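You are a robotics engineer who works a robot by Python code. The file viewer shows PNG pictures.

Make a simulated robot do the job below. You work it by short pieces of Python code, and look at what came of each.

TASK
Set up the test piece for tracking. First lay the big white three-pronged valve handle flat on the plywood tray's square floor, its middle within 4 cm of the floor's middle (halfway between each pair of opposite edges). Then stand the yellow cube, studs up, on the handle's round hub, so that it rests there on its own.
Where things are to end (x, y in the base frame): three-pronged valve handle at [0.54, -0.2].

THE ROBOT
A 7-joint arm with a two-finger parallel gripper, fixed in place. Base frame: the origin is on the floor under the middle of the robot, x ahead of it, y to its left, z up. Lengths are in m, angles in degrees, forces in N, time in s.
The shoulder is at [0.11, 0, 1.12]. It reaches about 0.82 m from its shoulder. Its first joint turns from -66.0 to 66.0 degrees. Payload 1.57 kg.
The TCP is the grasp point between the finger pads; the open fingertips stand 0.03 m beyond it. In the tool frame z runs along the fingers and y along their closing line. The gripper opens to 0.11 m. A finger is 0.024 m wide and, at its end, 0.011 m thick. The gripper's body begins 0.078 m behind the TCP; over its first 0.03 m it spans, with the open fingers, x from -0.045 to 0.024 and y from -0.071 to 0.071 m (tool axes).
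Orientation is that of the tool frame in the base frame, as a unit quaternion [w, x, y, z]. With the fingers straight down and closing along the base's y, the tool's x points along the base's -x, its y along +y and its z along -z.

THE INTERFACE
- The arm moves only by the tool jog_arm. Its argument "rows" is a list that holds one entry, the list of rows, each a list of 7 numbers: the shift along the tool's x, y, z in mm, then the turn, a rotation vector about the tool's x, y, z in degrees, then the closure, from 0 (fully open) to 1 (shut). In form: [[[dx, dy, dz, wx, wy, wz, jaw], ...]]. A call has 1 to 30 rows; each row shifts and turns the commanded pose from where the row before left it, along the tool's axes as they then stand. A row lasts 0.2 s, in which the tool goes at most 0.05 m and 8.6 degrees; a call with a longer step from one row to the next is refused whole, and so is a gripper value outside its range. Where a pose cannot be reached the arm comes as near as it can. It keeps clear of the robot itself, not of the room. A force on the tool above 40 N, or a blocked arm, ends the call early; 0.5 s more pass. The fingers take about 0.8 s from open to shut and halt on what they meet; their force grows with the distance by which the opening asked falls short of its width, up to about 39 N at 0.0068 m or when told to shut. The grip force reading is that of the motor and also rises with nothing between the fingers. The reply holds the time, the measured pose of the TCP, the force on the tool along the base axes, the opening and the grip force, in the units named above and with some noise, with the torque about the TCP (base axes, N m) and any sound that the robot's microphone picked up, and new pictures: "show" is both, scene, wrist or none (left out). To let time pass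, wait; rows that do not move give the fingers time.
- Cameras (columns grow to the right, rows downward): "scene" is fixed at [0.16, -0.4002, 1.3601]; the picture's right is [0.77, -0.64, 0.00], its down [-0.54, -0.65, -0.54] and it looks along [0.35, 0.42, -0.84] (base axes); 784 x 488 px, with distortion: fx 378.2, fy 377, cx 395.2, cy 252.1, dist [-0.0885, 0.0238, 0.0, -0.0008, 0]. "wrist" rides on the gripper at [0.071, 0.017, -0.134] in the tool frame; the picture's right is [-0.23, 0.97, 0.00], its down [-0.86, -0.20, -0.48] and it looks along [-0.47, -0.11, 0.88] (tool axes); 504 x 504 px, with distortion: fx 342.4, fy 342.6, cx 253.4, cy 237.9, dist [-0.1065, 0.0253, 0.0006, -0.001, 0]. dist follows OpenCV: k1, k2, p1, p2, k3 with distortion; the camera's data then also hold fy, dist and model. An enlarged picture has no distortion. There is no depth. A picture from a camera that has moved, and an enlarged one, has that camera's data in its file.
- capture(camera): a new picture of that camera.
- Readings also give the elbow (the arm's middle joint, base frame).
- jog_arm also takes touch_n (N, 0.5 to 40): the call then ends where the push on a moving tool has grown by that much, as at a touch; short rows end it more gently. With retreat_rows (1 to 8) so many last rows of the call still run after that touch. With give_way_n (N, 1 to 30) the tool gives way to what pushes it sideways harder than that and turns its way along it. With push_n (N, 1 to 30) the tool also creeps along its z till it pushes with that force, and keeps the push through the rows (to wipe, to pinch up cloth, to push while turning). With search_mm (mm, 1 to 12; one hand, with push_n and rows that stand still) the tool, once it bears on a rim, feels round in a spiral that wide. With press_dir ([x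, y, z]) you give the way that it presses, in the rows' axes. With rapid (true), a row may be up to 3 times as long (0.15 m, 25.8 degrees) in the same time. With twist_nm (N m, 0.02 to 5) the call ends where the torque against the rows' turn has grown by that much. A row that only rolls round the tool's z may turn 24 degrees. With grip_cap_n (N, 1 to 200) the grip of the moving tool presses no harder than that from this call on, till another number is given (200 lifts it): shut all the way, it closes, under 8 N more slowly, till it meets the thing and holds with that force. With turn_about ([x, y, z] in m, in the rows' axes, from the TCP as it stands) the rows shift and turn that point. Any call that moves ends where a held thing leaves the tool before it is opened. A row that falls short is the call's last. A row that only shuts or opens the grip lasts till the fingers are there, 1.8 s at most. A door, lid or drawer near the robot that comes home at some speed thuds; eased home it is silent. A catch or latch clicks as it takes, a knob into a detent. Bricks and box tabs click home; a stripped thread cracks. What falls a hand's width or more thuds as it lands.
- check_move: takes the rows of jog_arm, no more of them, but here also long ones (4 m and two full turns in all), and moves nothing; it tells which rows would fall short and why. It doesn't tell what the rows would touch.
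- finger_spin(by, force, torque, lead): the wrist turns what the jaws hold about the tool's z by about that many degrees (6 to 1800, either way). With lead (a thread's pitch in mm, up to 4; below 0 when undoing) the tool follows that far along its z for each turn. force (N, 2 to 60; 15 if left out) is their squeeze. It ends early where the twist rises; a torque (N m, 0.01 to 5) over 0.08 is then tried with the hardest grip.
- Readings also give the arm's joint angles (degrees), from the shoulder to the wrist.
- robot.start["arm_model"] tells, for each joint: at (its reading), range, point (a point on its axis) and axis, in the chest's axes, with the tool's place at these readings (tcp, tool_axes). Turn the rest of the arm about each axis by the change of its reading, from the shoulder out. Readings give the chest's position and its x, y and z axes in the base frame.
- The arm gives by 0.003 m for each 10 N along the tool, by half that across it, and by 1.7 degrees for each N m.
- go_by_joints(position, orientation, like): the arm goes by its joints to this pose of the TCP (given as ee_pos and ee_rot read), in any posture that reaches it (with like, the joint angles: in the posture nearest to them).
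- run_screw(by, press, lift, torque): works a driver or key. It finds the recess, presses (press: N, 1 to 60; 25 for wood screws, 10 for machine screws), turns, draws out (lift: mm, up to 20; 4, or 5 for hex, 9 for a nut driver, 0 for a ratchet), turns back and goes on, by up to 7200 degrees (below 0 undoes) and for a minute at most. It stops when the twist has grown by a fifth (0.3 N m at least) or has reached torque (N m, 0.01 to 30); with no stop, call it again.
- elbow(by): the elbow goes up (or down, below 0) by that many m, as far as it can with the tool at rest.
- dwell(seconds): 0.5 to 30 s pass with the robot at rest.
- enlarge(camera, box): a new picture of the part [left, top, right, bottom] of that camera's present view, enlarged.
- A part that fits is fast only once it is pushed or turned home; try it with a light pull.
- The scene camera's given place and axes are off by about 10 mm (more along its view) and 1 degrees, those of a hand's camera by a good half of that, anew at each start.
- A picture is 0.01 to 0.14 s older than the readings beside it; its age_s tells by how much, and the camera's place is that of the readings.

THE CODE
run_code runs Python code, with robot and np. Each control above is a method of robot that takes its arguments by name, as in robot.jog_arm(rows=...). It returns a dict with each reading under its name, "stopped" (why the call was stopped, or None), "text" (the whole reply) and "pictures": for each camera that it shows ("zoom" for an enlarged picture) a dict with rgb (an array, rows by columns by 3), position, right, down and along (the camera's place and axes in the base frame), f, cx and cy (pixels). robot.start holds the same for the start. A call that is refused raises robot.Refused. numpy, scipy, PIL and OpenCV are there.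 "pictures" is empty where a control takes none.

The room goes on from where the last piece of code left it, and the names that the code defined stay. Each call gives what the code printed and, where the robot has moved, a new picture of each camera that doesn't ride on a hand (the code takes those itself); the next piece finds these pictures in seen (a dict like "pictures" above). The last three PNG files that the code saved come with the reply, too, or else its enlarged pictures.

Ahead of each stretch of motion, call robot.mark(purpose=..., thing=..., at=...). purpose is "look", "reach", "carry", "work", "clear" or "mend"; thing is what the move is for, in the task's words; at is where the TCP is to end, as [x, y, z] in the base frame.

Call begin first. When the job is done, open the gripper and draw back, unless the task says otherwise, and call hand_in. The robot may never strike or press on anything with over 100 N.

Request:
begin()

```text
The code runs in /workdir/runs/start0.
clock: 0.0
ee_pos: [0.265, 0.1288, 0.9321]
ee_rot: [0.0, 0.0, 1.0, 0.001]
wrist_force: [-0.2, 0.0, 0.0]
ft_torque: [0.01, -0.03, -0.03]
finger_gap: 0.1099
grip_force: 0.1
joint angles: [-1.7, 34.7, 44.2, 143.2, 112.7, -25.5, -74.5]
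elbow: [0.3178, 0.0243, 1.3904]
chest position: [0.11, 0.001, 1.1196]
chest axes: [[1.0, 0.0, 0.0], [0.0, 1.0, 0.0], [0.0, 0.0, 1.0]]
at 0 s; pictures: scene
```

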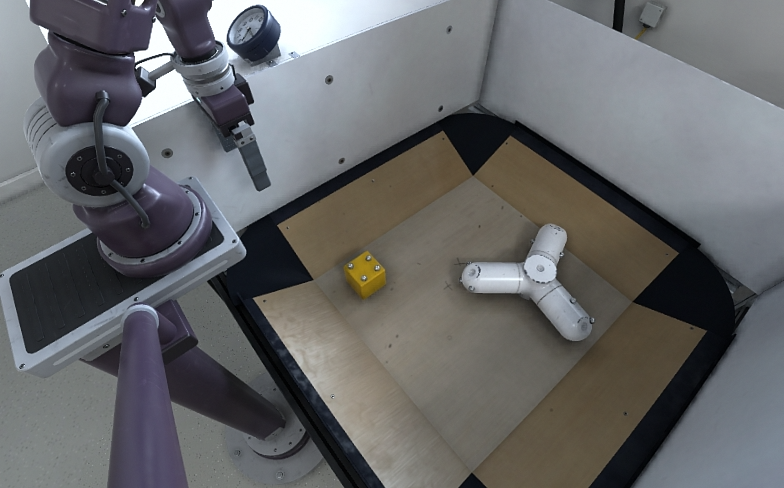

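```python
import cv2, json
from PIL import Image
s=robot.start
for k,v in s.items():
    if k not in('pictures',): print(k, v)
print(s['pictures'].keys())
for k,v in s['pictures']['scene'].items():
    if k!='rgb': print(k,v)
z1=robot.enlarge(camera='scene', box=[440,200,620,360])
z2=robot.enlarge(camera='scene', box=[320,230,410,320])
w=robot.capture(camera='wrist')
Image.fromarray(z1['pictures']['zoom']['rgb']).save('z1.png')
Image.fromarray(z2['pictures']['zoom']['rgb']).save('z2.png')
Image.fromarray(w['pictures']['wrist']['rgb']).save('w.png')
for r in (z1,z2,w):
  for p in r['pictures'].values():
    print({k:(v if k!='rgb' else v.shape) for k,v in p.items()})
```

```text
stopped None
text clock: 0.0
ee_pos: [0.265, 0.1288, 0.9321]
ee_rot: [0.0, 0.0, 1.0, 0.001]
wrist_force: [-0.2, 0.0, 0.0]
ft_torque: [0.01, -0.03, -0.03]
finger_gap: 0.1099
grip_force: 0.1
joint angles: [-1.7, 34.7, 44.2, 143.2, 112.7, -25.5, -74.5]
elbow: [0.3178, 0.0243, 1.3904]
chest position: [0.11, 0.001, 1.1196]
chest axes: [[1.0, 0.0, 0.0], [0.0, 1.0, 0.0], [0.0, 0.0, 1.0]]
clock 0.0
ee_pos [0.265, 0.1288, 0.9321]
ee_rot [0.0, 0.0, 1.0, 0.001]
wrist_force [-0.2, 0.0, 0.0]
ft_torque [0.01, -0.03, -0.03]
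finger_gap 0.1099
grip_force 0.1
joint angles [-1.7, 34.7, 44.2, 143.2, 112.7, -25.5, -74.5]
elbow [0.3178, 0.0243, 1.3904]
chest position [0.11, 0.001, 1.1196]
chest axes [[1.0, 0.0, 0.0], [0.0, 1.0, 0.0], [0.0, 0.0, 1.0]]
arm_model {'at': [-1.71, 34.69, 44.24, 143.19, 112.7, -25.5, -74.46], 'range': [[-64.0, 64.0], [-84.0, 118.0], [-147.0, 147.0], [2.0, 147.0], [-164.0, 164.0], [-115.0, 115.0], [-172.0, 172.0]], 'point': [[0.0, 0.0, -0.114], [0.0, 0.0, 0.0], [0.0574, 0.0017, 0.083], [0.2067, 0.025, 0.2656], [0.2191, 0.073, 0.1997], [0.1553, 0.1293, 0.0502], [0.1553, 0.1293, -0.0138]], 'axis': [[0.0, 0.0, -1.0], [-0.0299, 0.9996, 0.0], [0.5689, 0.017, 0.8223], [-0.5948, 0.699, 0.3971], [-0.1152, 0.4147, -0.9026], [0.9635, 0.2678, 0.0001], [0.0001, 0.0, -1.0]], 'slides': [False, False, False, False, False, False, False], 'tcp': [0.1554, 0.1293, -0.1868], 'tool_axes': [[-1.0, 0.0001, -0.0001], [0.0001, 1.0, 0.0], [0.0001, 0.0, -1.0]]}
dict_keys(['scene', 'wrist'])
position [ 0.16   -0.4002  1.3601]
right [ 0.7676 -0.6409  0.    ]
down [-0.5389 -0.6454 -0.5412]
along [ 0.3469  0.4155 -0.8409]
f 378.2
cx 395.2
cy 252.1
fy 377.0
dist [-0.0885  0.0238  0.     -0.0008  0.    ]
model radial
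age_s 0.029
{'position': array([ 0.16  , -0.4002,  1.3601]), 'right': array([ 0.7676, -0.6409,  0.    ]), 'down': array([-0.5389, -0.6454, -0.5412]), 'along': array([ 0.3469,  0.4155, -0.8409]), 'f': 1109.9, 'cx': -16.7, 'cy': 158.4, 'age_s': 0.029, 'rgb': (488, 784, 3)}
{'position': array([ 0.16  , -0.4002,  1.3601]), 'right': array([ 0.7676, -0.6409,  0.    ]), 'down': array([-0.5389, -0.6454, -0.5412]), 'along': array([ 0.3469,  0.4155, -0.8409]), 'f': 2034.1, 'cx': 555.4, 'cy': 119.5, 'age_s': 0.029, 'rgb': (488, 784, 3)}
{'position': array([0.1945, 0.146 , 1.0676]), 'right': array([ 2.276e-01,  9.737e-01, -7.000e-04]), 'down': array([ 0.8557, -0.1997,  0.4775]), 'along': array([ 0.4648, -0.1093, -0.8786]), 'f': 342.4, 'cx': 253.4, 'cy': 237.9, 'fy': 342.6, 'dist': array([-0.1065,  0.0253,  0.0006, -0.001 ,  0.    ]), 'model': 'radial', 'age_s': 0.036, 'rgb': (504, 504, 3)}
at 0 s; pictures: z1.png, z2.png, w.png
```

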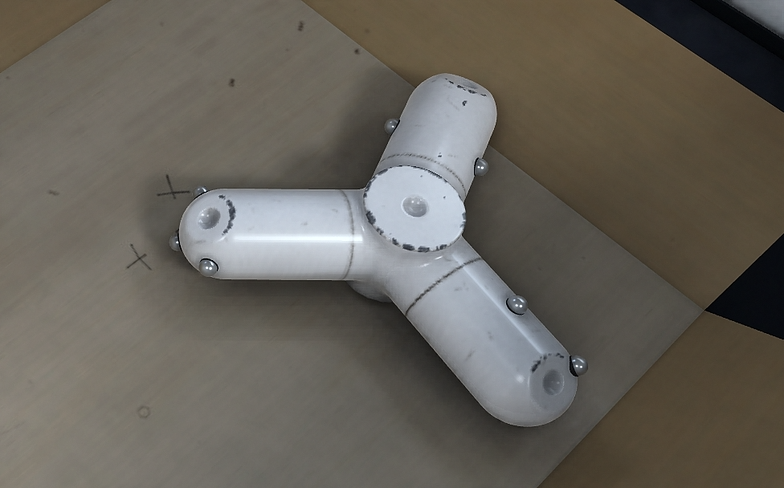

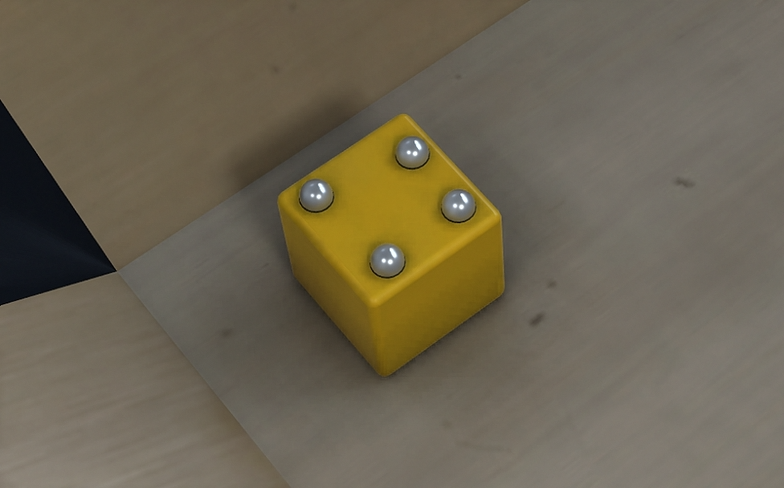

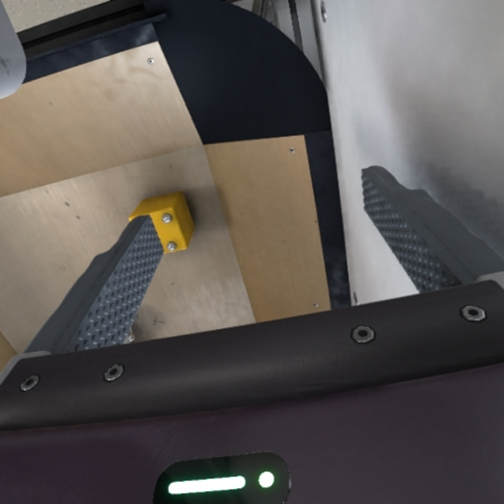

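```python
from scipy.spatial.transform import Rotation as Rot
def ray(p,u,v):
    fx=p['f']; fy=p.get('fy',fx)
    if p.get('dist') is not None:
        K=np.array([[fx,0,p['cx']],[0,fy,p['cy']],[0,0,1]])
        x,y=cv2.undistortPoints(np.array([[[u,v]]],float),K,np.array(p['dist'],float))[0,0]
    else:
        x=(u-p['cx'])/fx; y=(v-p['cy'])/fy
    d=x*np.array(p['right'])+y*np.array(p['down'])+np.array(p['along'])
    return np.array(p['position'],float), d/np.linalg.norm(d)
def onz(p,u,v,z):
    o,d=ray(p,u,v); return o+d*(z-o[2])/d[2]
def proj(p,X):
    X=np.atleast_2d(X)-p['position']
    c=np.stack([X@p['right'],X@p['down'],X@p['along']],1)
    K=np.array([[p['f'],0,p['cx']],[0,p.get('fy',p['f']),p['cy']],[0,0,1]])
    return cv2.projectPoints(c,np.zeros(3),np.zeros(3),K,np.array(p.get('dist',np.zeros(5)),float))[0][:,0]
def tri(*rays):
    A=np.zeros((3,3));b=np.zeros(3)
    for o,d in rays:
        M=np.eye(3)-np.outer(d,d);A+=M;b+=M@o
    X=np.linalg.solve(A,b)
    return X,[np.linalg.norm(np.cross(X-o,d)) for o,d in rays]
np.set_printoptions(precision=4,suppress=True)
S0=s['pictures']['scene']; W0=w['pictures']['wrist']
Z1=z1['pictures']['zoom'];Z2=z2['pictures']['zoom']
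def zoom(cam,box,name):
    p=robot.enlarge(camera=cam, box=box)['pictures']['zoom']
    Image.fromarray(p['rgb']).save(name+'.png'); return p
WZ1=zoom('wrist',[110,130,240,260],'a')
WZ2=zoom('wrist',[110,20,350,340],'b')
Image.fromarray(S0['rgb']).resize((1568,976),Image.LANCZOS).save('c.png')
```

```text
at 0 s; pictures: a.png, b.png, c.png
```

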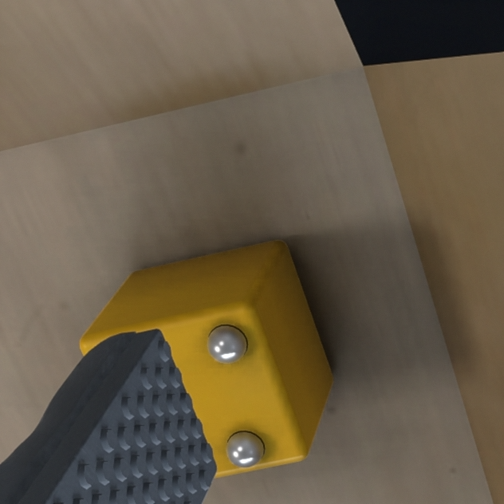

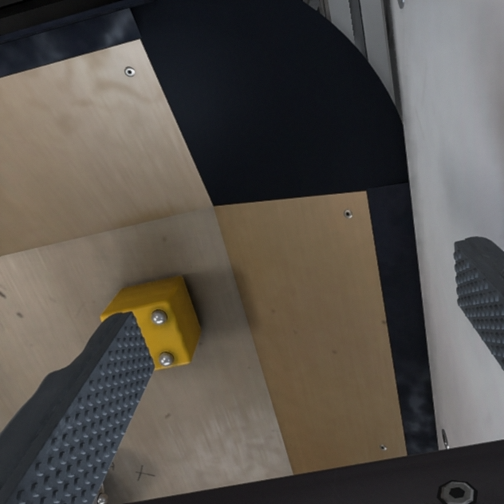

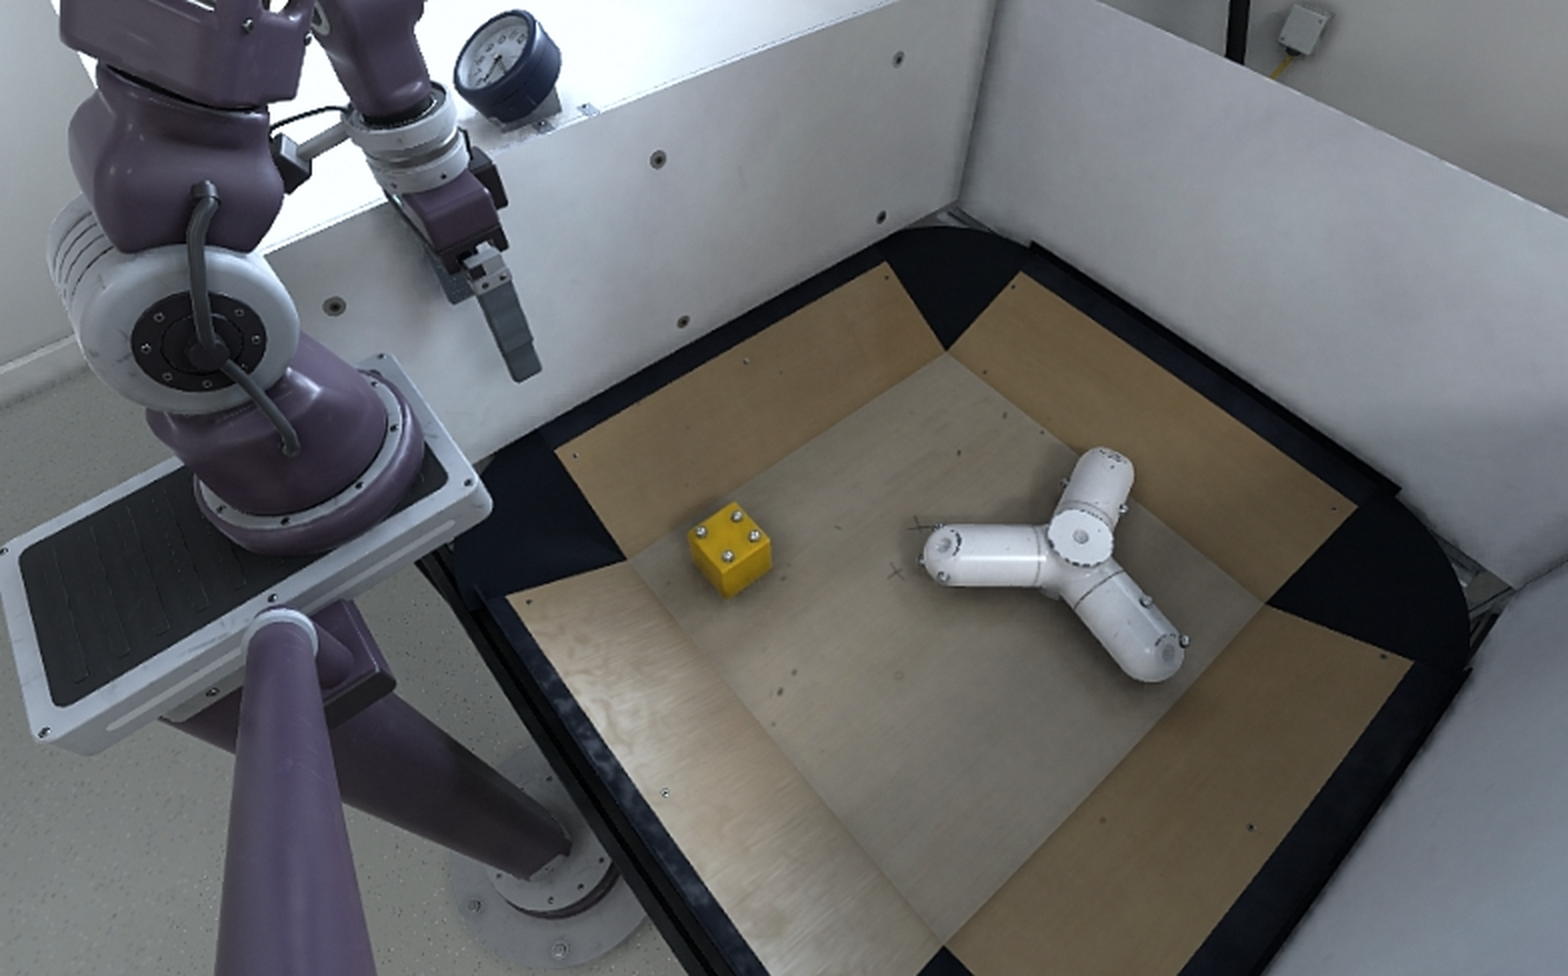

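```python
print('corner',tri(ray(Z2,117,270),ray(WZ1,364,66)))
print('stud1',tri(ray(Z2,316,195),ray(WZ1,227,344)))
print('stud2',tri(ray(Z2,412,151),ray(WZ1,245,450)))
print('cube top corner',tri(ray(Z2,279,197),ray(WZ1,250,306)))
print('cube top corner2',tri(ray(Z2,405,114),ray(WZ1,305,458)))
print('X',tri(ray(Z1,138,257),ray(WZ2,145,473)))
print('screw',tri(ray(S0,529/2-.25,601/2-.25),ray(WZ2,129,72)))
print('screw',tri(ray(S0,576/2-.25,456/2-.25),ray(WZ2,348,214)))
print('screw',tri(ray(S0,746/2-.25,361/2-.25),ray(WZ2,383,448)))
for z in (0.60,0.62,0.64):
    C=np.array([onz(S0,u/2-.25,v/2-.25,z) for u,v in [(626,560),(947,351),(1267,604),(944,946)]])
    print(z,C,C.mean(0),[np.linalg.norm(C[i]-C[i-1]) for i in range(4)])
```

```text
corner (array([0.2879, 0.0496, 0.5774]), [np.float64(0.0021213335669737826), np.float64(0.002121333566973738)])
stud1 (array([ 0.3576, -0.0137,  0.6486]), [np.float64(0.0020664858276138497), np.float64(0.0020664858276137894)])
stud2 (array([ 0.4003, -0.0221,  0.6491]), [np.float64(0.0021265373508450956), np.float64(0.0021265373508449906)])
cube top corner (array([ 0.3469, -0.0023,  0.644 ]), [np.float64(0.002267885527047438), np.float64(0.002267885527047514)])
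cube top corner2 (array([ 0.4111, -0.0031,  0.6442]), [np.float64(0.0023021390665735964), np.float64(0.0023021390665737165)])
X (array([ 0.5594, -0.1431,  0.5624]), [np.float64(0.03392049519750023), np.float64(0.03392049519750024)])
screw (array([0.1687, 0.0332, 0.6504]), [np.float64(0.002012816774883303), np.float64(0.002012816774883257)])
screw (array([0.3058, 0.1683, 0.646 ]), [np.float64(0.001847906592079312), np.float64(0.0018479065920792776)])
screw (array([0.5541, 0.1607, 0.6459]), [np.float64(0.00243355284830207), np.float64(0.0024335528483020222)])
0.6 [[ 0.2801  0.0384  0.6   ]
 [ 0.803   0.0318  0.6   ]
 [ 0.8036 -0.476   0.6   ]
 [ 0.2782 -0.4713  0.6   ]] [ 0.5412 -0.2193  0.6   ] [np.float64(0.509730583127531), np.float64(0.522940835385338), np.float64(0.5078189149922195), np.float64(0.5254196071421711)]
0.62 [[ 0.2769  0.0269  0.62  ]
 [ 0.7861  0.0204  0.62  ]
 [ 0.7867 -0.474   0.62  ]
 [ 0.2751 -0.4694  0.62  ]] [ 0.5312 -0.224   0.62  ] [np.float64(0.4963183851765367), np.float64(0.509181044952886), np.float64(0.4944570174789391), np.float64(0.5115945944558884)]
0.64 [[ 0.2738  0.0153  0.64  ]
 [ 0.7692  0.0091  0.64  ]
 [ 0.7698 -0.472   0.64  ]
 [ 0.272  -0.4676  0.64  ]] [ 0.5212 -0.2288  0.64  ] [np.float64(0.48290618722554257), np.float64(0.49542125452043395), np.float64(0.4810951199656587), np.float64(0.4977695817696058)]
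at 0 s; pictures: none, as the robot has not moved
```

```python
ZC2=zoom('scene',[408,135,538,216],'a')
ZC3=zoom('scene',[568,262,698,343],'b')
ZC4=zoom('scene',[407,407,537,488],'c')
```

```text
at 0 s; pictures: a.png, b.png, c.png
```

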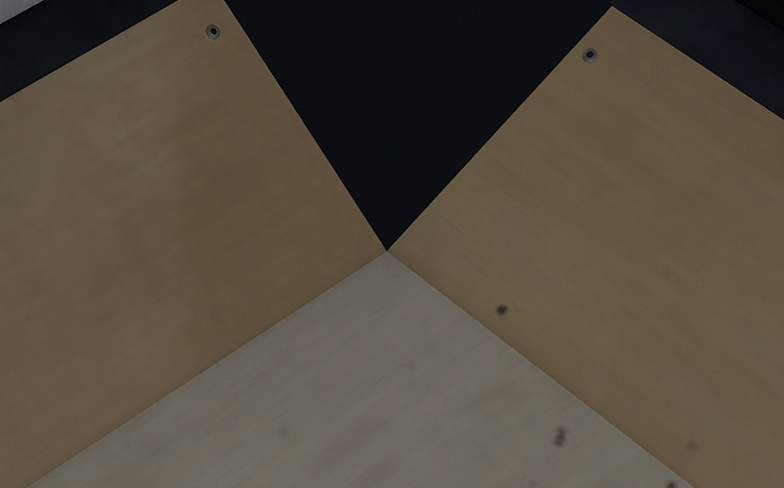

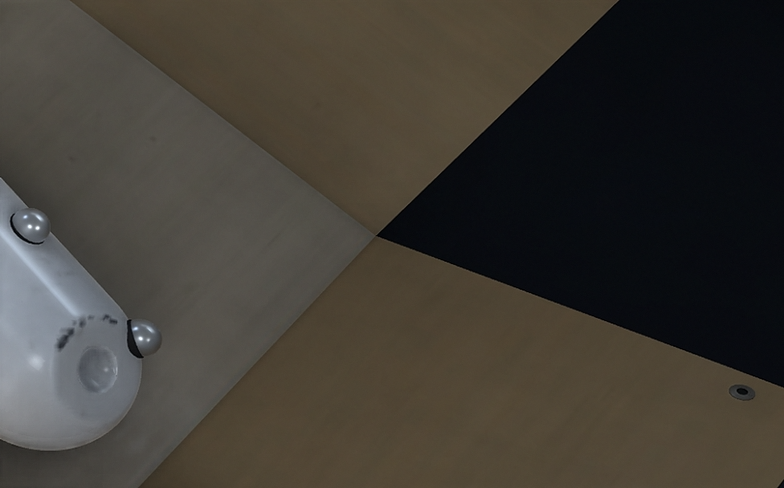

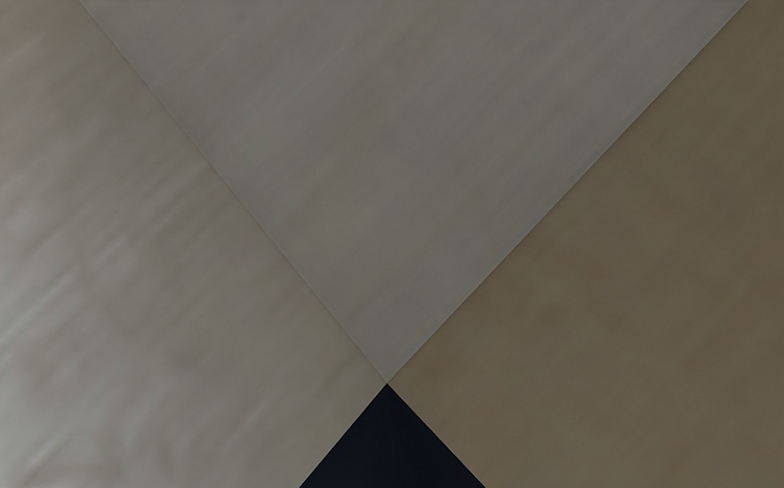

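```python
ZF=zoom('scene',[190,115,320,196],'a')
ZH=zoom('scene',[475,228,605,309],'b')
Image.fromarray(W0['rgb']).resize((1008,1008),Image.LANCZOS).save('c.png')
```

```text
at 0 s; pictures: a.png, b.png, c.png
```

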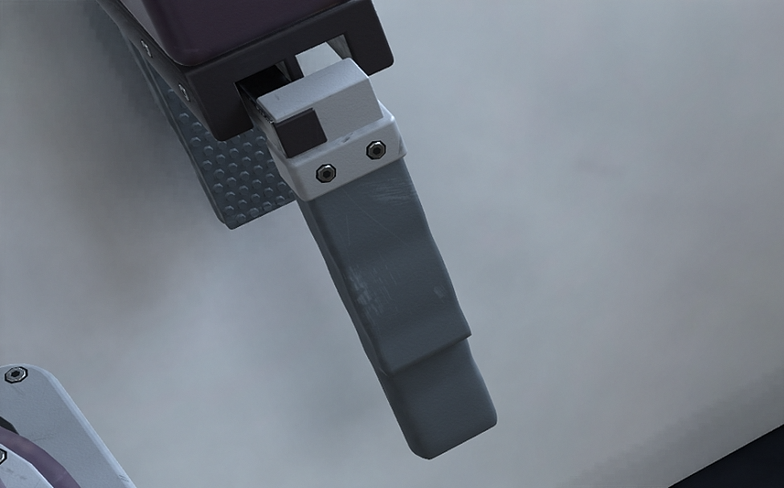

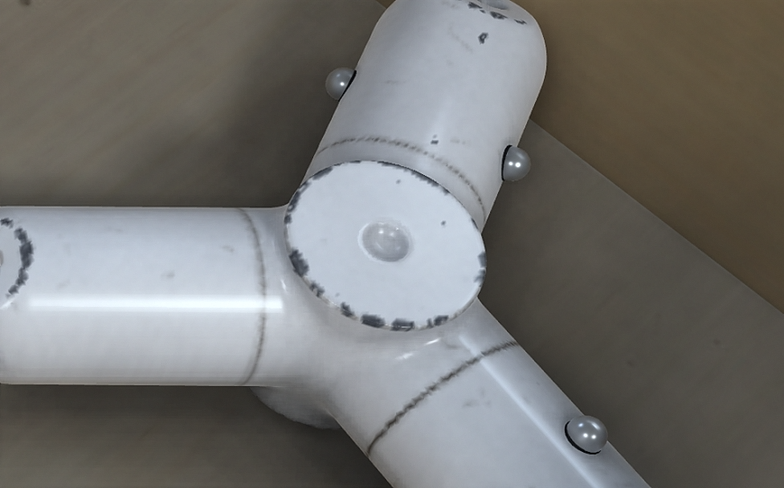

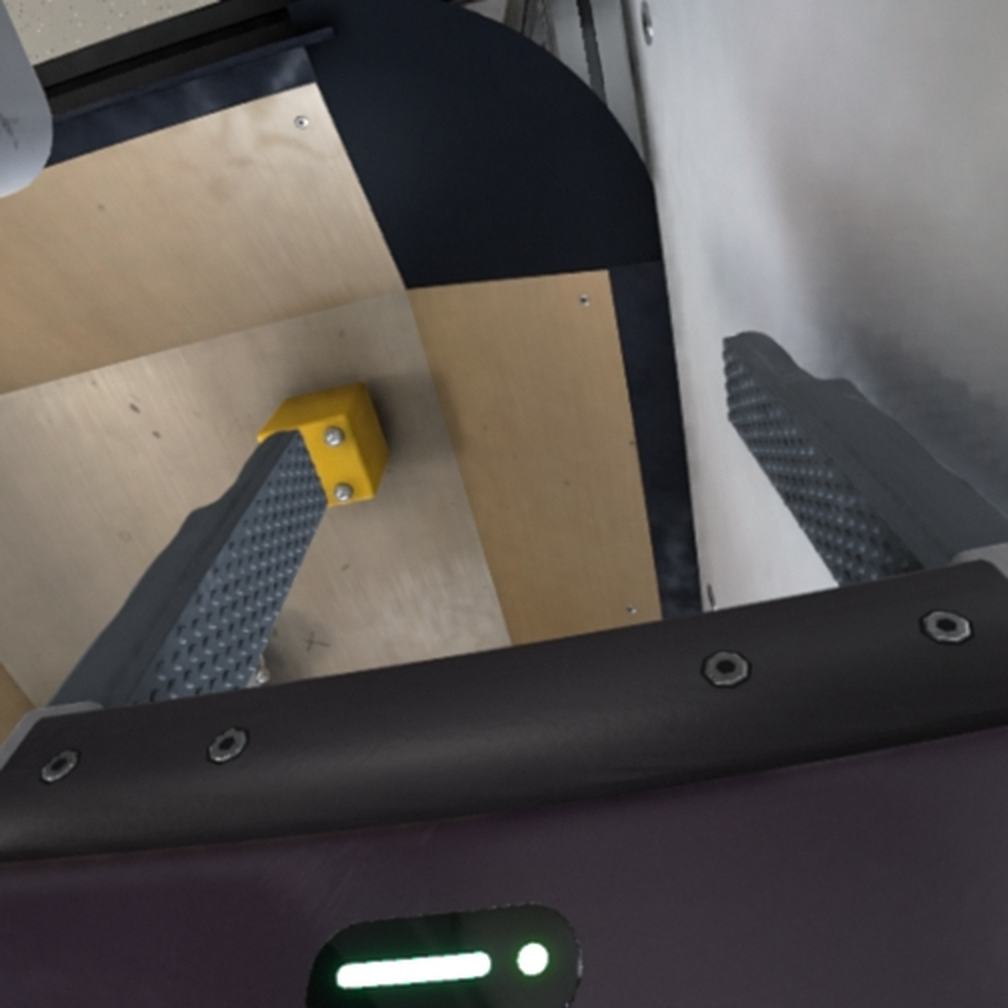

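```python
from scipy.optimize import least_squares
def Rq(q): return Rot.from_quat([q[1],q[2],q[3],q[0]]).as_matrix()
def corr(p,c):
    # c: 3 shift in camera axes, 3 rotvec in camera axes
    R=np.stack([p['right'],p['down'],p['along']],1)
    u,_,vt=np.linalg.svd(R);R=u@vt
    q=dict(p); q['position']=np.array(p['position'])+R@c[:3]
    R2=R@Rot.from_rotvec(c[3:]).as_matrix()
    q['right'],q['down'],q['along']=R2.T
    return q
obs=[] # (cam, pic, name, u,v, sigma px)
def add(cam,p,name,u,v,sg=1.5): obs.append((cam,{k:x for k,x in p.items() if k!='rgb'},name,u,v,sg))
add('s',Z2,'c1',117,270,2);add('s',ZC2,'c2',387,251,2);add('s',ZC3,'c3',376,236,2);add('s',ZC4,'c4',387,383,2)
add('w',WZ1,'c1',364,66,2)
add('s',Z2,'st1',316,195,2);add('w',WZ1,'st1',227,344,2)
add('s',Z2,'st2',412,151,2);add('w',WZ1,'st2',245,450,2)
add('s',Z1,'fX1',172,188);add('w',WZ2,'fX1',145,473)
add('s',S0,'sc1',529/2-.25,601/2-.25,.7);add('w',WZ2,'sc1',129,72)
add('s',S0,'sc2',576/2-.25,456/2-.25,.7);add('w',WZ2,'sc2',348,214)
add('s',S0,'sc3',746/2-.25,361/2-.25,.7);add('w',WZ2,'sc3',383,448)
add('s',Z2,'fd1',226,333,3);add('w',WZ1,'fd1',240,148,3)
add('s',S0,'fd2',780/2-.25,691/2-.25,.8);add('w',W0,'fd2',134/2-.25,408/2-.25,.8)
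add('s',S0,'fd3',794/2-.25,672/2-.25,.8);add('w',W0,'fd3',156/2-.25,434/2-.25,.8)
T0=np.array(s['ee_pos']);R0=Rq(s['ee_rot'])
for sx in(1,-1):
  for y in(-.066,-.055,.055):
    X=T0+R0@[sx*.012,y,.03]; print(sx,y,proj(ZF,X),proj(W0,X)*2)
def solve(extra=None,verbose=True):
    names=sorted({o[2] for o in obs})
    X0=[]
    for n in names:
        rs=[ray(o[1],o[3],o[4]) for o in obs if o[2]==n]
        if len(rs)>1: X0.append(tri(*rs)[0])
        else:
            o,d=rs[0];X0.append(o+d*(.58-o[2])/d[2])
    def res(x):
        cs,cw=x[:6],x[6:12];zf=x[12];P=dict(zip(names,x[13:].reshape(-1,3)))
        r=list(cs/[.007,.007,.012,.012,.012,.012])+list(cw/[.004,.004,.006,.007,.007,.007])
        for cam,p,n,u,v,sg in obs:
            r+=list((proj(corr(p,cs if cam=='s' else cw),P[n])[0]-[u,v])/sg)
        for n in names:
            if n[0]=='f' or n in('c1','c2','c3','c4'): r.append((P[n][2]-zf)/.0007)
        c=[P['c%d'%i] for i in(1,2,3,4)]
        r+=list((c[0]+c[2]-c[1]-c[3])[:2]/.001)
        r.append((np.linalg.norm(c[0]-c[2])-np.linalg.norm(c[1]-c[3]))/.001)
        r.append((np.linalg.norm(c[0]-c[1])-np.linalg.norm(c[1]-c[2]))/.005)
        if extra: r+=extra(cs,cw,zf,P)
        return np.array(r)
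    sol=least_squares(res,np.r_[np.zeros(12),.58,np.ravel(X0)],x_scale=.01)
    x=sol.x;P=dict(zip(names,x[13:].reshape(-1,3)))
    sd=np.sqrt(np.diag(np.linalg.inv(sol.jac.T@sol.jac)))
    if verbose:
        print('cost',sol.cost,'cs',x[:6],'cw',x[6:12],'zf',x[12],sd[12])
        for i,n in enumerate(names): print(n,P[n],sd[13+3*i:16+3*i])
        rr=sol.fun[12:12+2*len(obs)].reshape(-1,2)
        print([(o[0],o[2],np.round(r,1).tolist()) for o,r in zip(obs,rr) if np.abs(r).max()>1.5])
    return x[:6],x[6:12],x[12],P
cs,cw,zf,P=solve()
print(np.mean([P['c%d'%i] for i in(1,2,3,4)],0))
```

```text
1 -0.066 [[415.7696 453.7536]] [[255.9265 429.6756]]
1 -0.055 [[396.9783 431.4982]] [[293.5302 420.9698]]
1 0.055 [[223.3217 225.8292]] [[708.2272 329.619 ]]
-1 -0.066 [[490.5744 413.5508]] [[288.7311 504.3442]]
-1 -0.055 [[471.4875 391.8868]] [[324.6407 496.8473]]
-1 0.055 [[294.9193 191.478 ]] [[716.9606 415.7094]]
cost 5.47427089712511 cs [ 0.0012  0.0005  0.0054  0.0096 -0.0038  0.    ] cw [ 0.     -0.0001 -0.0017 -0.003  -0.0002  0.0015] zf 0.5883945830869632 0.01099361604579654
c1 [0.2887 0.0514 0.5884] [0.0049 0.0044 0.011 ]
c2 [0.8163 0.0481 0.5883] [0.0127 0.0059 0.0111]
c3 [ 0.8133 -0.466   0.5885] [0.0128 0.011  0.011 ]
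c4 [ 0.2856 -0.4628  0.5884] [0.0055 0.0099 0.011 ]
fX1 [ 0.5823 -0.1297  0.5882] [0.0086 0.0058 0.011 ]
fd1 [ 0.3074 -0.0038  0.5884] [0.005  0.0045 0.011 ]
fd2 [ 0.3237 -0.1836  0.5885] [0.0053 0.0059 0.011 ]
fd3 [ 0.3486 -0.1766  0.5885] [0.0055 0.0058 0.011 ]
sc1 [0.1712 0.0353 0.6591] [0.0046 0.0042 0.0097]
sc2 [0.3058 0.168  0.6567] [0.0051 0.0051 0.0105]
sc3 [0.5511 0.1608 0.6559] [0.0086 0.0055 0.0105]
st1 [ 0.3573 -0.0112  0.6573] [0.0053 0.0043 0.0096]
st2 [ 0.3995 -0.0196  0.6578] [0.0058 0.0044 0.0097]
[]
[ 0.551  -0.2073  0.5884]
at 0 s; pictures: none, as the robot has not moved
```

```python
known=[('s',ZF,T0+R0@[.012,-.066,.03],424,462,5),('s',ZF,T0+R0@[-.012,-.066,.03],499,422,5),('s',ZF,T0+R0@[.012,.055,.03],229,231,5),
('w',W0,T0+R0@[.012,-.055,.03],149,215,2),('w',W0,T0+R0@[.012,.055,.03],362,168.5,2),('w',W0,T0+R0@[-.012,.055,.03],365,210.5,2),('w',W0,T0+R0@[-.012,-.055,.03],164,252,2)]
def extra(cs,cw,zf,P):
    r=[]
    for cam,p,X,u,v,sg in known: r+=list((proj(corr(p,cs if cam=='s' else cw),X)[0]-[u,v])/sg)
    return r
cs,cw,zf,P=solve(extra)
print(np.mean([P['c%d'%i] for i in(1,2,3,4)],0))
z1c=corr(Z1,cs);zh=corr(ZH,cs)
for h in(.06,.07,.08,.09,.1):
    c=onz(zh,386,241,zf+h)
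    e=np.array([onz(zh,u,v,zf+h) for u,v in[(286,228),(365,160),(486,262),(405,331)]])
    print(h,c,np.linalg.norm(e-c,axis=1))
print('foot',[onz(zh,u,v,zf) for u,v in[(253,390),(280,416),(310,427),(336,429)]])
for h in (.035,.04,.045):
    print(h,[onz(z1c,u,v,zf+h) for u,v in[(224,234),(528,378),(453,114)]], np.linalg.norm(np.cross(onz(z1c,300,235,zf+h)-z1c['position'],ray(z1c,300,189)[1])))
z2c=corr(Z2,cs)
print('cube base',[onz(z2c,u,v,zf) for u,v in[(293,280),(383,379),(505,293)]])
```

```text
cost 8.001345603565996 cs [-0.0037  0.0006  0.0152  0.0092 -0.0047 -0.0015] cw [-0.0021 -0.0024  0.0027 -0.0012 -0.0013  0.0003] zf 0.5929664124787359 0.004866686507353634
c1 [0.2854 0.0508 0.593 ] [0.0015 0.0018 0.0048]
c2 [0.8038 0.0485 0.5929] [0.0074 0.0035 0.005 ]
c3 [ 0.8018 -0.4567  0.5931] [0.0078 0.0073 0.0048]
c4 [ 0.2831 -0.4546  0.593 ] [0.0033 0.0064 0.0049]
fX1 [ 0.5738 -0.1266  0.5928] [0.0045 0.0034 0.0049]
fd1 [ 0.3038 -0.0034  0.593 ] [0.0018 0.0021 0.0049]
fd2 [ 0.32   -0.1799  0.593 ] [0.0023 0.0034 0.0049]
fd3 [ 0.3444 -0.173   0.593 ] [0.0025 0.0034 0.0049]
sc1 [0.1702 0.035  0.6623] [0.0015 0.0017 0.0041]
sc2 [0.3019 0.165  0.6609] [0.0018 0.002  0.0047]
sc3 [0.5421 0.1582 0.6597] [0.0044 0.0026 0.0052]
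st1 [ 0.3528 -0.0104  0.6606] [0.0018 0.0018 0.0038]
st2 [ 0.3942 -0.0186  0.6611] [0.0022 0.002  0.0039]
[]
[ 0.5435 -0.203   0.593 ]
0.06 [ 0.6656 -0.2723  0.653 ] [0.0363 0.0357 0.0359 0.0377]
0.07 [ 0.6584 -0.274   0.663 ] [0.0358 0.0352 0.0354 0.0372]
0.08 [ 0.6511 -0.2757  0.673 ] [0.0353 0.0346 0.0349 0.0366]
0.09 [ 0.6439 -0.2775  0.683 ] [0.0347 0.0341 0.0344 0.0361]
0.1 [ 0.6366 -0.2792  0.693 ] [0.0342 0.0336 0.0339 0.0355]
foot [array([ 0.6164, -0.2715,  0.593 ]), array([ 0.6157, -0.2854,  0.593 ]), array([ 0.6209, -0.2957,  0.593 ]), array([ 0.6278, -0.3026,  0.593 ])]
0.035 [array([ 0.556 , -0.1925,  0.628 ]), array([ 0.6336, -0.4039,  0.628 ]), array([ 0.7755, -0.233 ,  0.628 ])] 0.03406010166962577
0.04 [array([ 0.5533, -0.1939,  0.633 ]), array([ 0.6303, -0.4038,  0.633 ]), array([ 0.7713, -0.2341,  0.633 ])] 0.03382326037530664
0.045 [array([ 0.5506, -0.1953,  0.638 ]), array([ 0.6271, -0.4037,  0.638 ]), array([ 0.767 , -0.2352,  0.638 ])] 0.03358641908098757
cube base [array([ 0.3395, -0.0006,  0.593 ]), array([ 0.3409, -0.0618,  0.593 ]), array([ 0.4043, -0.0626,  0.593 ])]
at 0 s; pictures: none, as the robot has not moved
```

```python
def Rdown(xdeg):
    a=np.radians(xdeg); x=np.array([np.cos(a),np.sin(a),0]); z=np.array([0,0,-1.]); return np.stack([x,np.cross(z,x),z],1)
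cmd={'p':T0.copy(),'R':R0.copy(),'j':0.0}
def ease(n):
    t=np.linspace(0,1,n+1)[1:]; return (1-np.cos(np.pi*t))/2
def bez(pts,t):
    pts=[np.array(p,float) for p in pts]
    while len(pts)>1: pts=[(1-t)*a+t*b for a,b in zip(pts,pts[1:])]
    return pts[0]
def plan(ctrl,R1,jaw,n,start=None,rot_end=1.0):
    st=start or cmd
    pts=[st['p']]+list(ctrl)
    ts=np.linspace(0,1,400);Q=np.array([bez(pts,t) for t in ts])
    L=np.r_[0,np.cumsum(np.linalg.norm(np.diff(Q,axis=0),axis=1))]+ts*1e-9
    rv=Rot.from_matrix(st['R'].T@R1).as_rotvec()
    p,R=st['p'],st['R'];rows=[]
    for e in ease(n):
        pn=bez(pts,np.interp(e*L[-1],L,ts)); er=min(1,e/rot_end); Rn=st['R']@Rot.from_rotvec(rv*er).as_matrix()
        rows.append([float(v) for v in np.r_[R.T@(pn-p)*1000,np.degrees(Rot.from_matrix(R.T@Rn).as_rotvec()),st['j']+(jaw-st['j'])*er]])
        p,R=pn,Rn
    return rows,{'p':p,'R':R,'j':jaw}
def run(rows,end,**kw):
    global cmd,last
    last=robot.jog_arm(rows=[rows],**kw)
    cmd=dict(end)
    if last['stopped']:
        cmd['p']=np.array(last['ee_pos']);cmd['R']=Rq(last['ee_rot'])
    print(last['text']); print('stopped',last['stopped'],'aim',end['p'])
    return last
hub=np.array([.650,-.277]);aA=139.7
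g=hub+.052*np.array([np.cos(np.radians(aA)),np.sin(np.radians(aA))])
rows,end=plan([[g[0]-.06,g[1]+.06,.90],[g[0],g[1],.765]],Rdown(aA),0,20)
print(np.array(rows))
print(robot.check_move(rows=[rows+[[0,0,130,0,0,0,0]]])['text'])
```

```text
[[ -2.2759  -2.4902   0.2531   0.0007  -0.0002   0.2481   0.    ]
 [ -6.8018  -7.377    0.7775   0.002   -0.0007   0.7381   0.    ]
 [-11.3021 -11.942    1.3563   0.0033  -0.0012   1.21     0.    ]
 [-15.7653 -15.9616   2.024    0.0045  -0.0017   1.6521   0.    ]
 [-20.145  -19.2409   2.8115   0.0056  -0.0021   2.0535   0.    ]
 [-24.3508 -21.6261   3.7452   0.0066  -0.0024   2.4043   0.    ]
 [-28.2472 -23.0171   4.8455   0.0073  -0.0027   2.696    0.    ]
 [-31.6603 -23.3773   6.1249   0.008   -0.0029   2.9212   0.    ]
 [-34.3894 -22.7387   7.5851   0.0084  -0.0031   3.0745   0.    ]
 [-36.228  -21.2034   9.2135   0.0086  -0.0032   3.1522   0.    ]
 [-36.9844 -18.936   10.9764   0.0086  -0.0032   3.1522   0.    ]
 [-36.4983 -16.1471  12.8065   0.0084  -0.0031   3.0745   0.    ]
 [-34.67   -13.0782  14.5853   0.008   -0.0029   2.9212   0.    ]
 [-31.4828  -9.9788  16.1127   0.0073  -0.0027   2.696    0.    ]
 [-27.0528  -7.088   17.0787   0.0066  -0.0024   2.4043   0.    ]
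 [-21.6924  -4.6136  17.0663   0.0056  -0.0021   2.0535   0.    ]
 [-15.9504  -2.7021  15.6579   0.0045  -0.0017   1.6521   0.    ]
 [-10.4907  -1.3951  12.6484   0.0033  -0.0012   1.21     0.    ]
 [ -5.7822  -0.607    8.2129   0.002   -0.0007   0.7381   0.    ]
 [ -1.8251  -0.1602   2.8432   0.0007  -0.0002   0.2481   0.    ]]
would fall short: row 21 (row 21: joint 5 at its end (1 is at the shoulder); short by 0.066 m and 0.0 degrees; no clear posture reaches the last pose from here; it does with the tool turned by [2.0, -30.0, 0.0] degrees about the base axes)
at 0 s; pictures: scene
```

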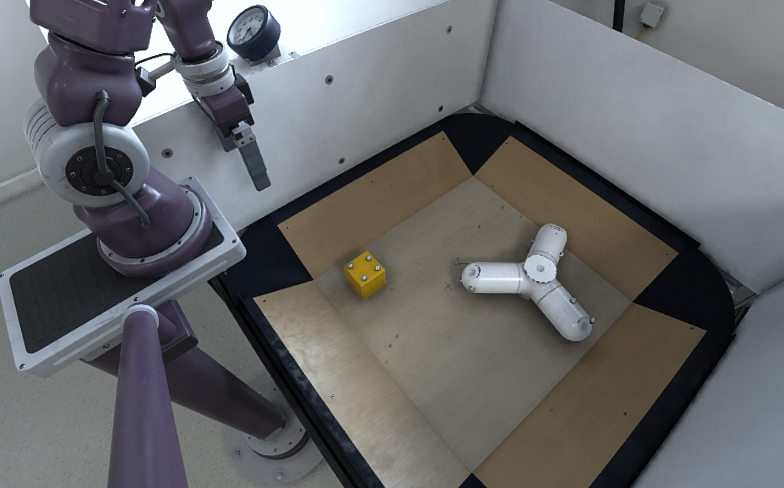

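```python
am=s['arm_model'];chest=np.array(s['chest position'])
def fk(q):
    R=np.eye(3);t=np.zeros(3);pts=[]
    for i in range(7):
        a=np.array(am['axis'][i]);a/=np.linalg.norm(a);p=np.array(am['point'][i])
        pts.append(R@p+t+chest)
        Ri=Rot.from_rotvec(a*np.radians(q[i]-am['at'][i])).as_matrix()
        t=R@(p-Ri@p)+t;R=R@Ri
    return R@np.array(am['tcp'])+t+chest,R@np.array(am['tool_axes']).T,np.array(pts)
for q4 in(2,10,20,30,40,50,60):
    q=list(am['at']);q[3]=q4;print(q4,np.linalg.norm(fk(q)[2][5]-chest))
def Rt(xdeg,tilt): # lean: fingers point away from tool x side
    return Rdown(xdeg)@Rot.from_rotvec([0,-np.radians(tilt),0]).as_matrix()
def wd(p,R): return np.linalg.norm(np.array(p)-R[:,2]*.237-chest)
for t in(0,10,15,20,25,30,35):
    R=Rt(aA,t);print(t,R[:,2],wd([*g,.635],R),wd([g[0]-.107,g[1]+.074,.635],R))
print('cube',wd([.372,-.031,.635],Rdown(180)),wd([.543,-.203,.635+.083],Rdown(180)))
for t in(20,25,30):
    R=Rt(aA,t);G=np.array([*g,.635]);pre=G-R[:,2]*.12
    rows,end=plan([pre+[-.06,.06,.13],pre],R,0,20)
    print(t,robot.check_move(rows=[rows+[[0,0,20,0,0,0,0]]*6])['text'])
```

```text
2 0.5818508420546485
10 0.5800726654259676
20 0.5739858232166608
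30 0.5636540081364646
40 0.5491627990922715
50 0.5306331355203129
60 0.5082214236133554
0 [ 0.  0. -1.] 0.6093950446952155 0.4950232194706122
10 [ 0.1324 -0.1123 -0.9848] 0.5748338311292336 0.463439326356472
15 [ 0.1974 -0.1674 -0.9659] 0.5594506023348575 0.450059775942801
20 [ 0.2608 -0.2212 -0.9397] 0.5456449991278643 0.4386378458180062
25 [ 0.3223 -0.2733 -0.9063] 0.5336483022887649 0.4294197658655979
30 [ 0.3813 -0.3234 -0.866 ] 0.5236789613803063 0.4226218489786465
35 [ 0.4374 -0.371  -0.8192] 0.515932281914734 0.4184147666824507
cube 0.36190297042163105 0.5061602117906938
20 every row is in reach
25 every row is in reach
30 every row is in reach
at 0 s; pictures: scene
```

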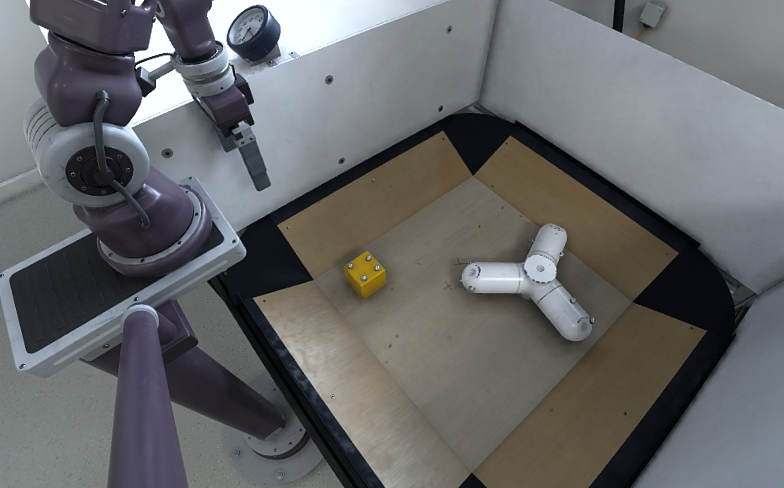

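```python
def chk(poses,st=None):
    st=st or cmd;p,R=st['p'],st['R'];rows=[]
    for pn,Rn in poses:
        pn=np.array(pn,float)
        rows.append([float(v) for v in np.r_[R.T@(pn-p)*1000,np.degrees(Rot.from_matrix(R.T@Rn).as_rotvec()),0]]);p,R=pn,Rn
    return robot.check_move(rows=[rows])['text']
for t in(15,18,20):
    R=Rt(aA,t);G=np.array([*g,.630]);pre=G-R[:,2]*.125;D=np.array([-.108,.075,0]);up=np.array([0,0,1.])
    print(t,chk([(pre,R),(G,R),(G+.04*up,R),(G+D+.04*up,R),(G+D,R),(G+D+.12*up,R),([.372,-.031,.75],Rdown(180)),([.372,-.031,.635],Rdown(180)),([.372,-.031,.77],Rdown(180)),([.543,-.203,.77],Rdown(180)),([.543,-.203,.71],Rdown(180))]))
```

```text
15 every row is in reach
18 every row is in reach
20 every row is in reach
at 0 s; pictures: scene
```

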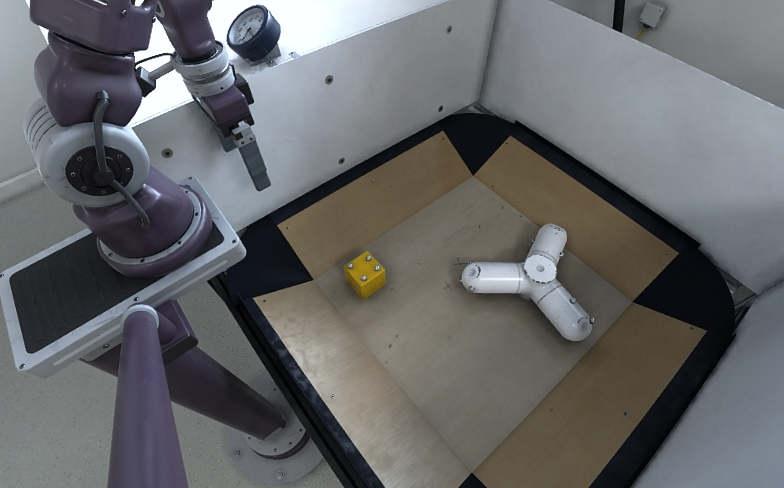

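```python
TILT=18
R=Rt(aA,TILT);G=np.array([*g,.635]);pre=G-R[:,2]*.13
robot.mark(purpose='reach',thing='three-pronged valve handle',at=[float(v) for v in G])
rows,end=plan([pre+[-.07,.065,.12],pre],R,0,18,rot_end=.95)
r=run(rows,end)
W1=robot.capture(camera='wrist')['pictures']['wrist']
Image.fromarray(W1['rgb']).resize((1008,1008),Image.LANCZOS).save('a.png')
T1=np.array(r['ee_pos']);R1=Rq(r['ee_rot'])
```

```text
clock: 4.0
ee_pos: [0.5786, -0.2175, 0.762]
ee_rot: [0.145, 0.339, 0.928, -0.056]
wrist_force: [0.4, 0.9, -1.1]
ft_torque: [-0.02, -0.01, 0.0]
finger_gap: 0.1099
grip_force: 0.0
joint angles: [39.2, 76.0, 25.7, 75.1, 110.6, -28.1, -114.1]
elbow: [0.3742, -0.1992, 1.1782]
joints allow a turn about the tool's z of: [320.0, -60.0]
chest position: [0.11, 0.001, 1.1196]
chest axes: [[1.0, 0.0, 0.0], [0.0, 1.0, 0.0], [0.0, 0.0, 1.0]]
stopped None aim [ 0.5797 -0.2174  0.7586]
at 4 s; pictures: scene, a.png
```

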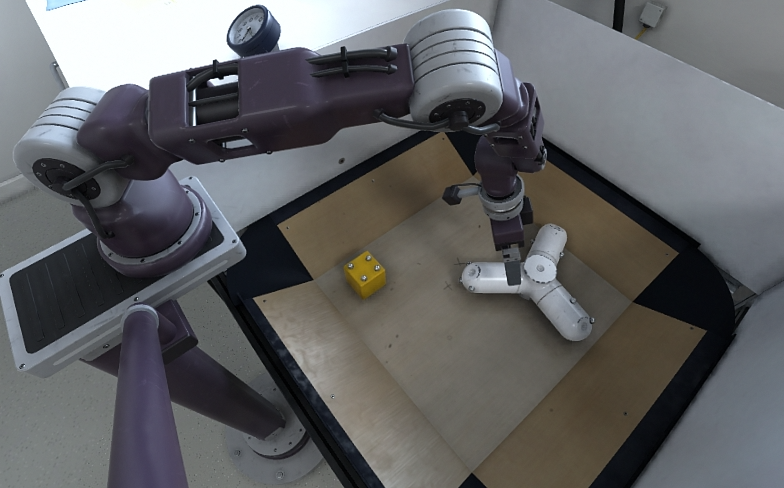

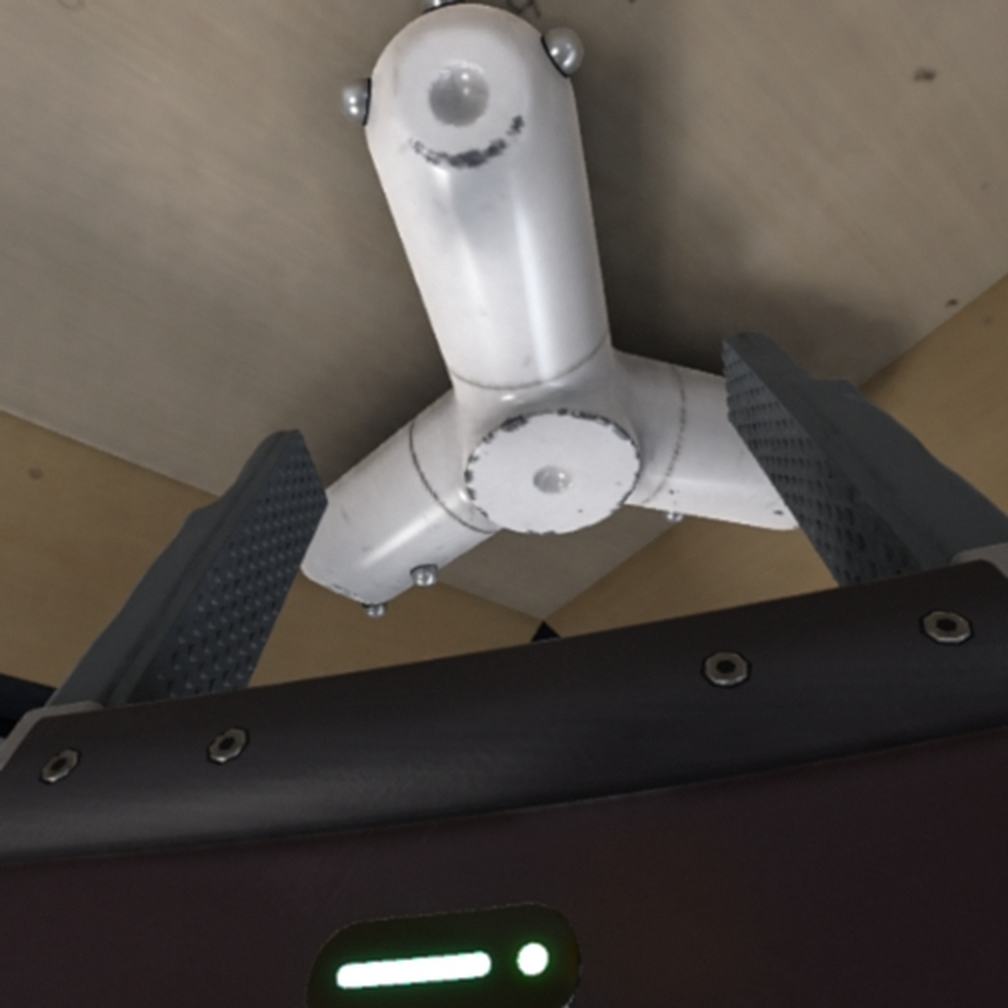

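```python
W1b=robot.capture(camera='wrist');print(W1b['text']);W1b=W1b['pictures']['wrist'];print(W1['position'],W1b['position'])
ZF1=zoom('scene',[450,225,580,306],'b')
WZ3=zoom('wrist',[170,150,350,330],'a')
Image.fromarray(W1b['rgb']).resize((1008,1008),Image.LANCZOS).save('c.png')
for sx in(1,-1): print(proj(corr(ZF1,cs),T1+R1@[sx*.012,-.066,.03]))
```

```text
taken
[ 0.5079 -0.1341  0.8665] [ 0.5079 -0.1341  0.8665]
[[338.6026 350.9896]]
[[417.4196 340.1367]]
at 4 s; pictures: b.png, a.png, c.png
```

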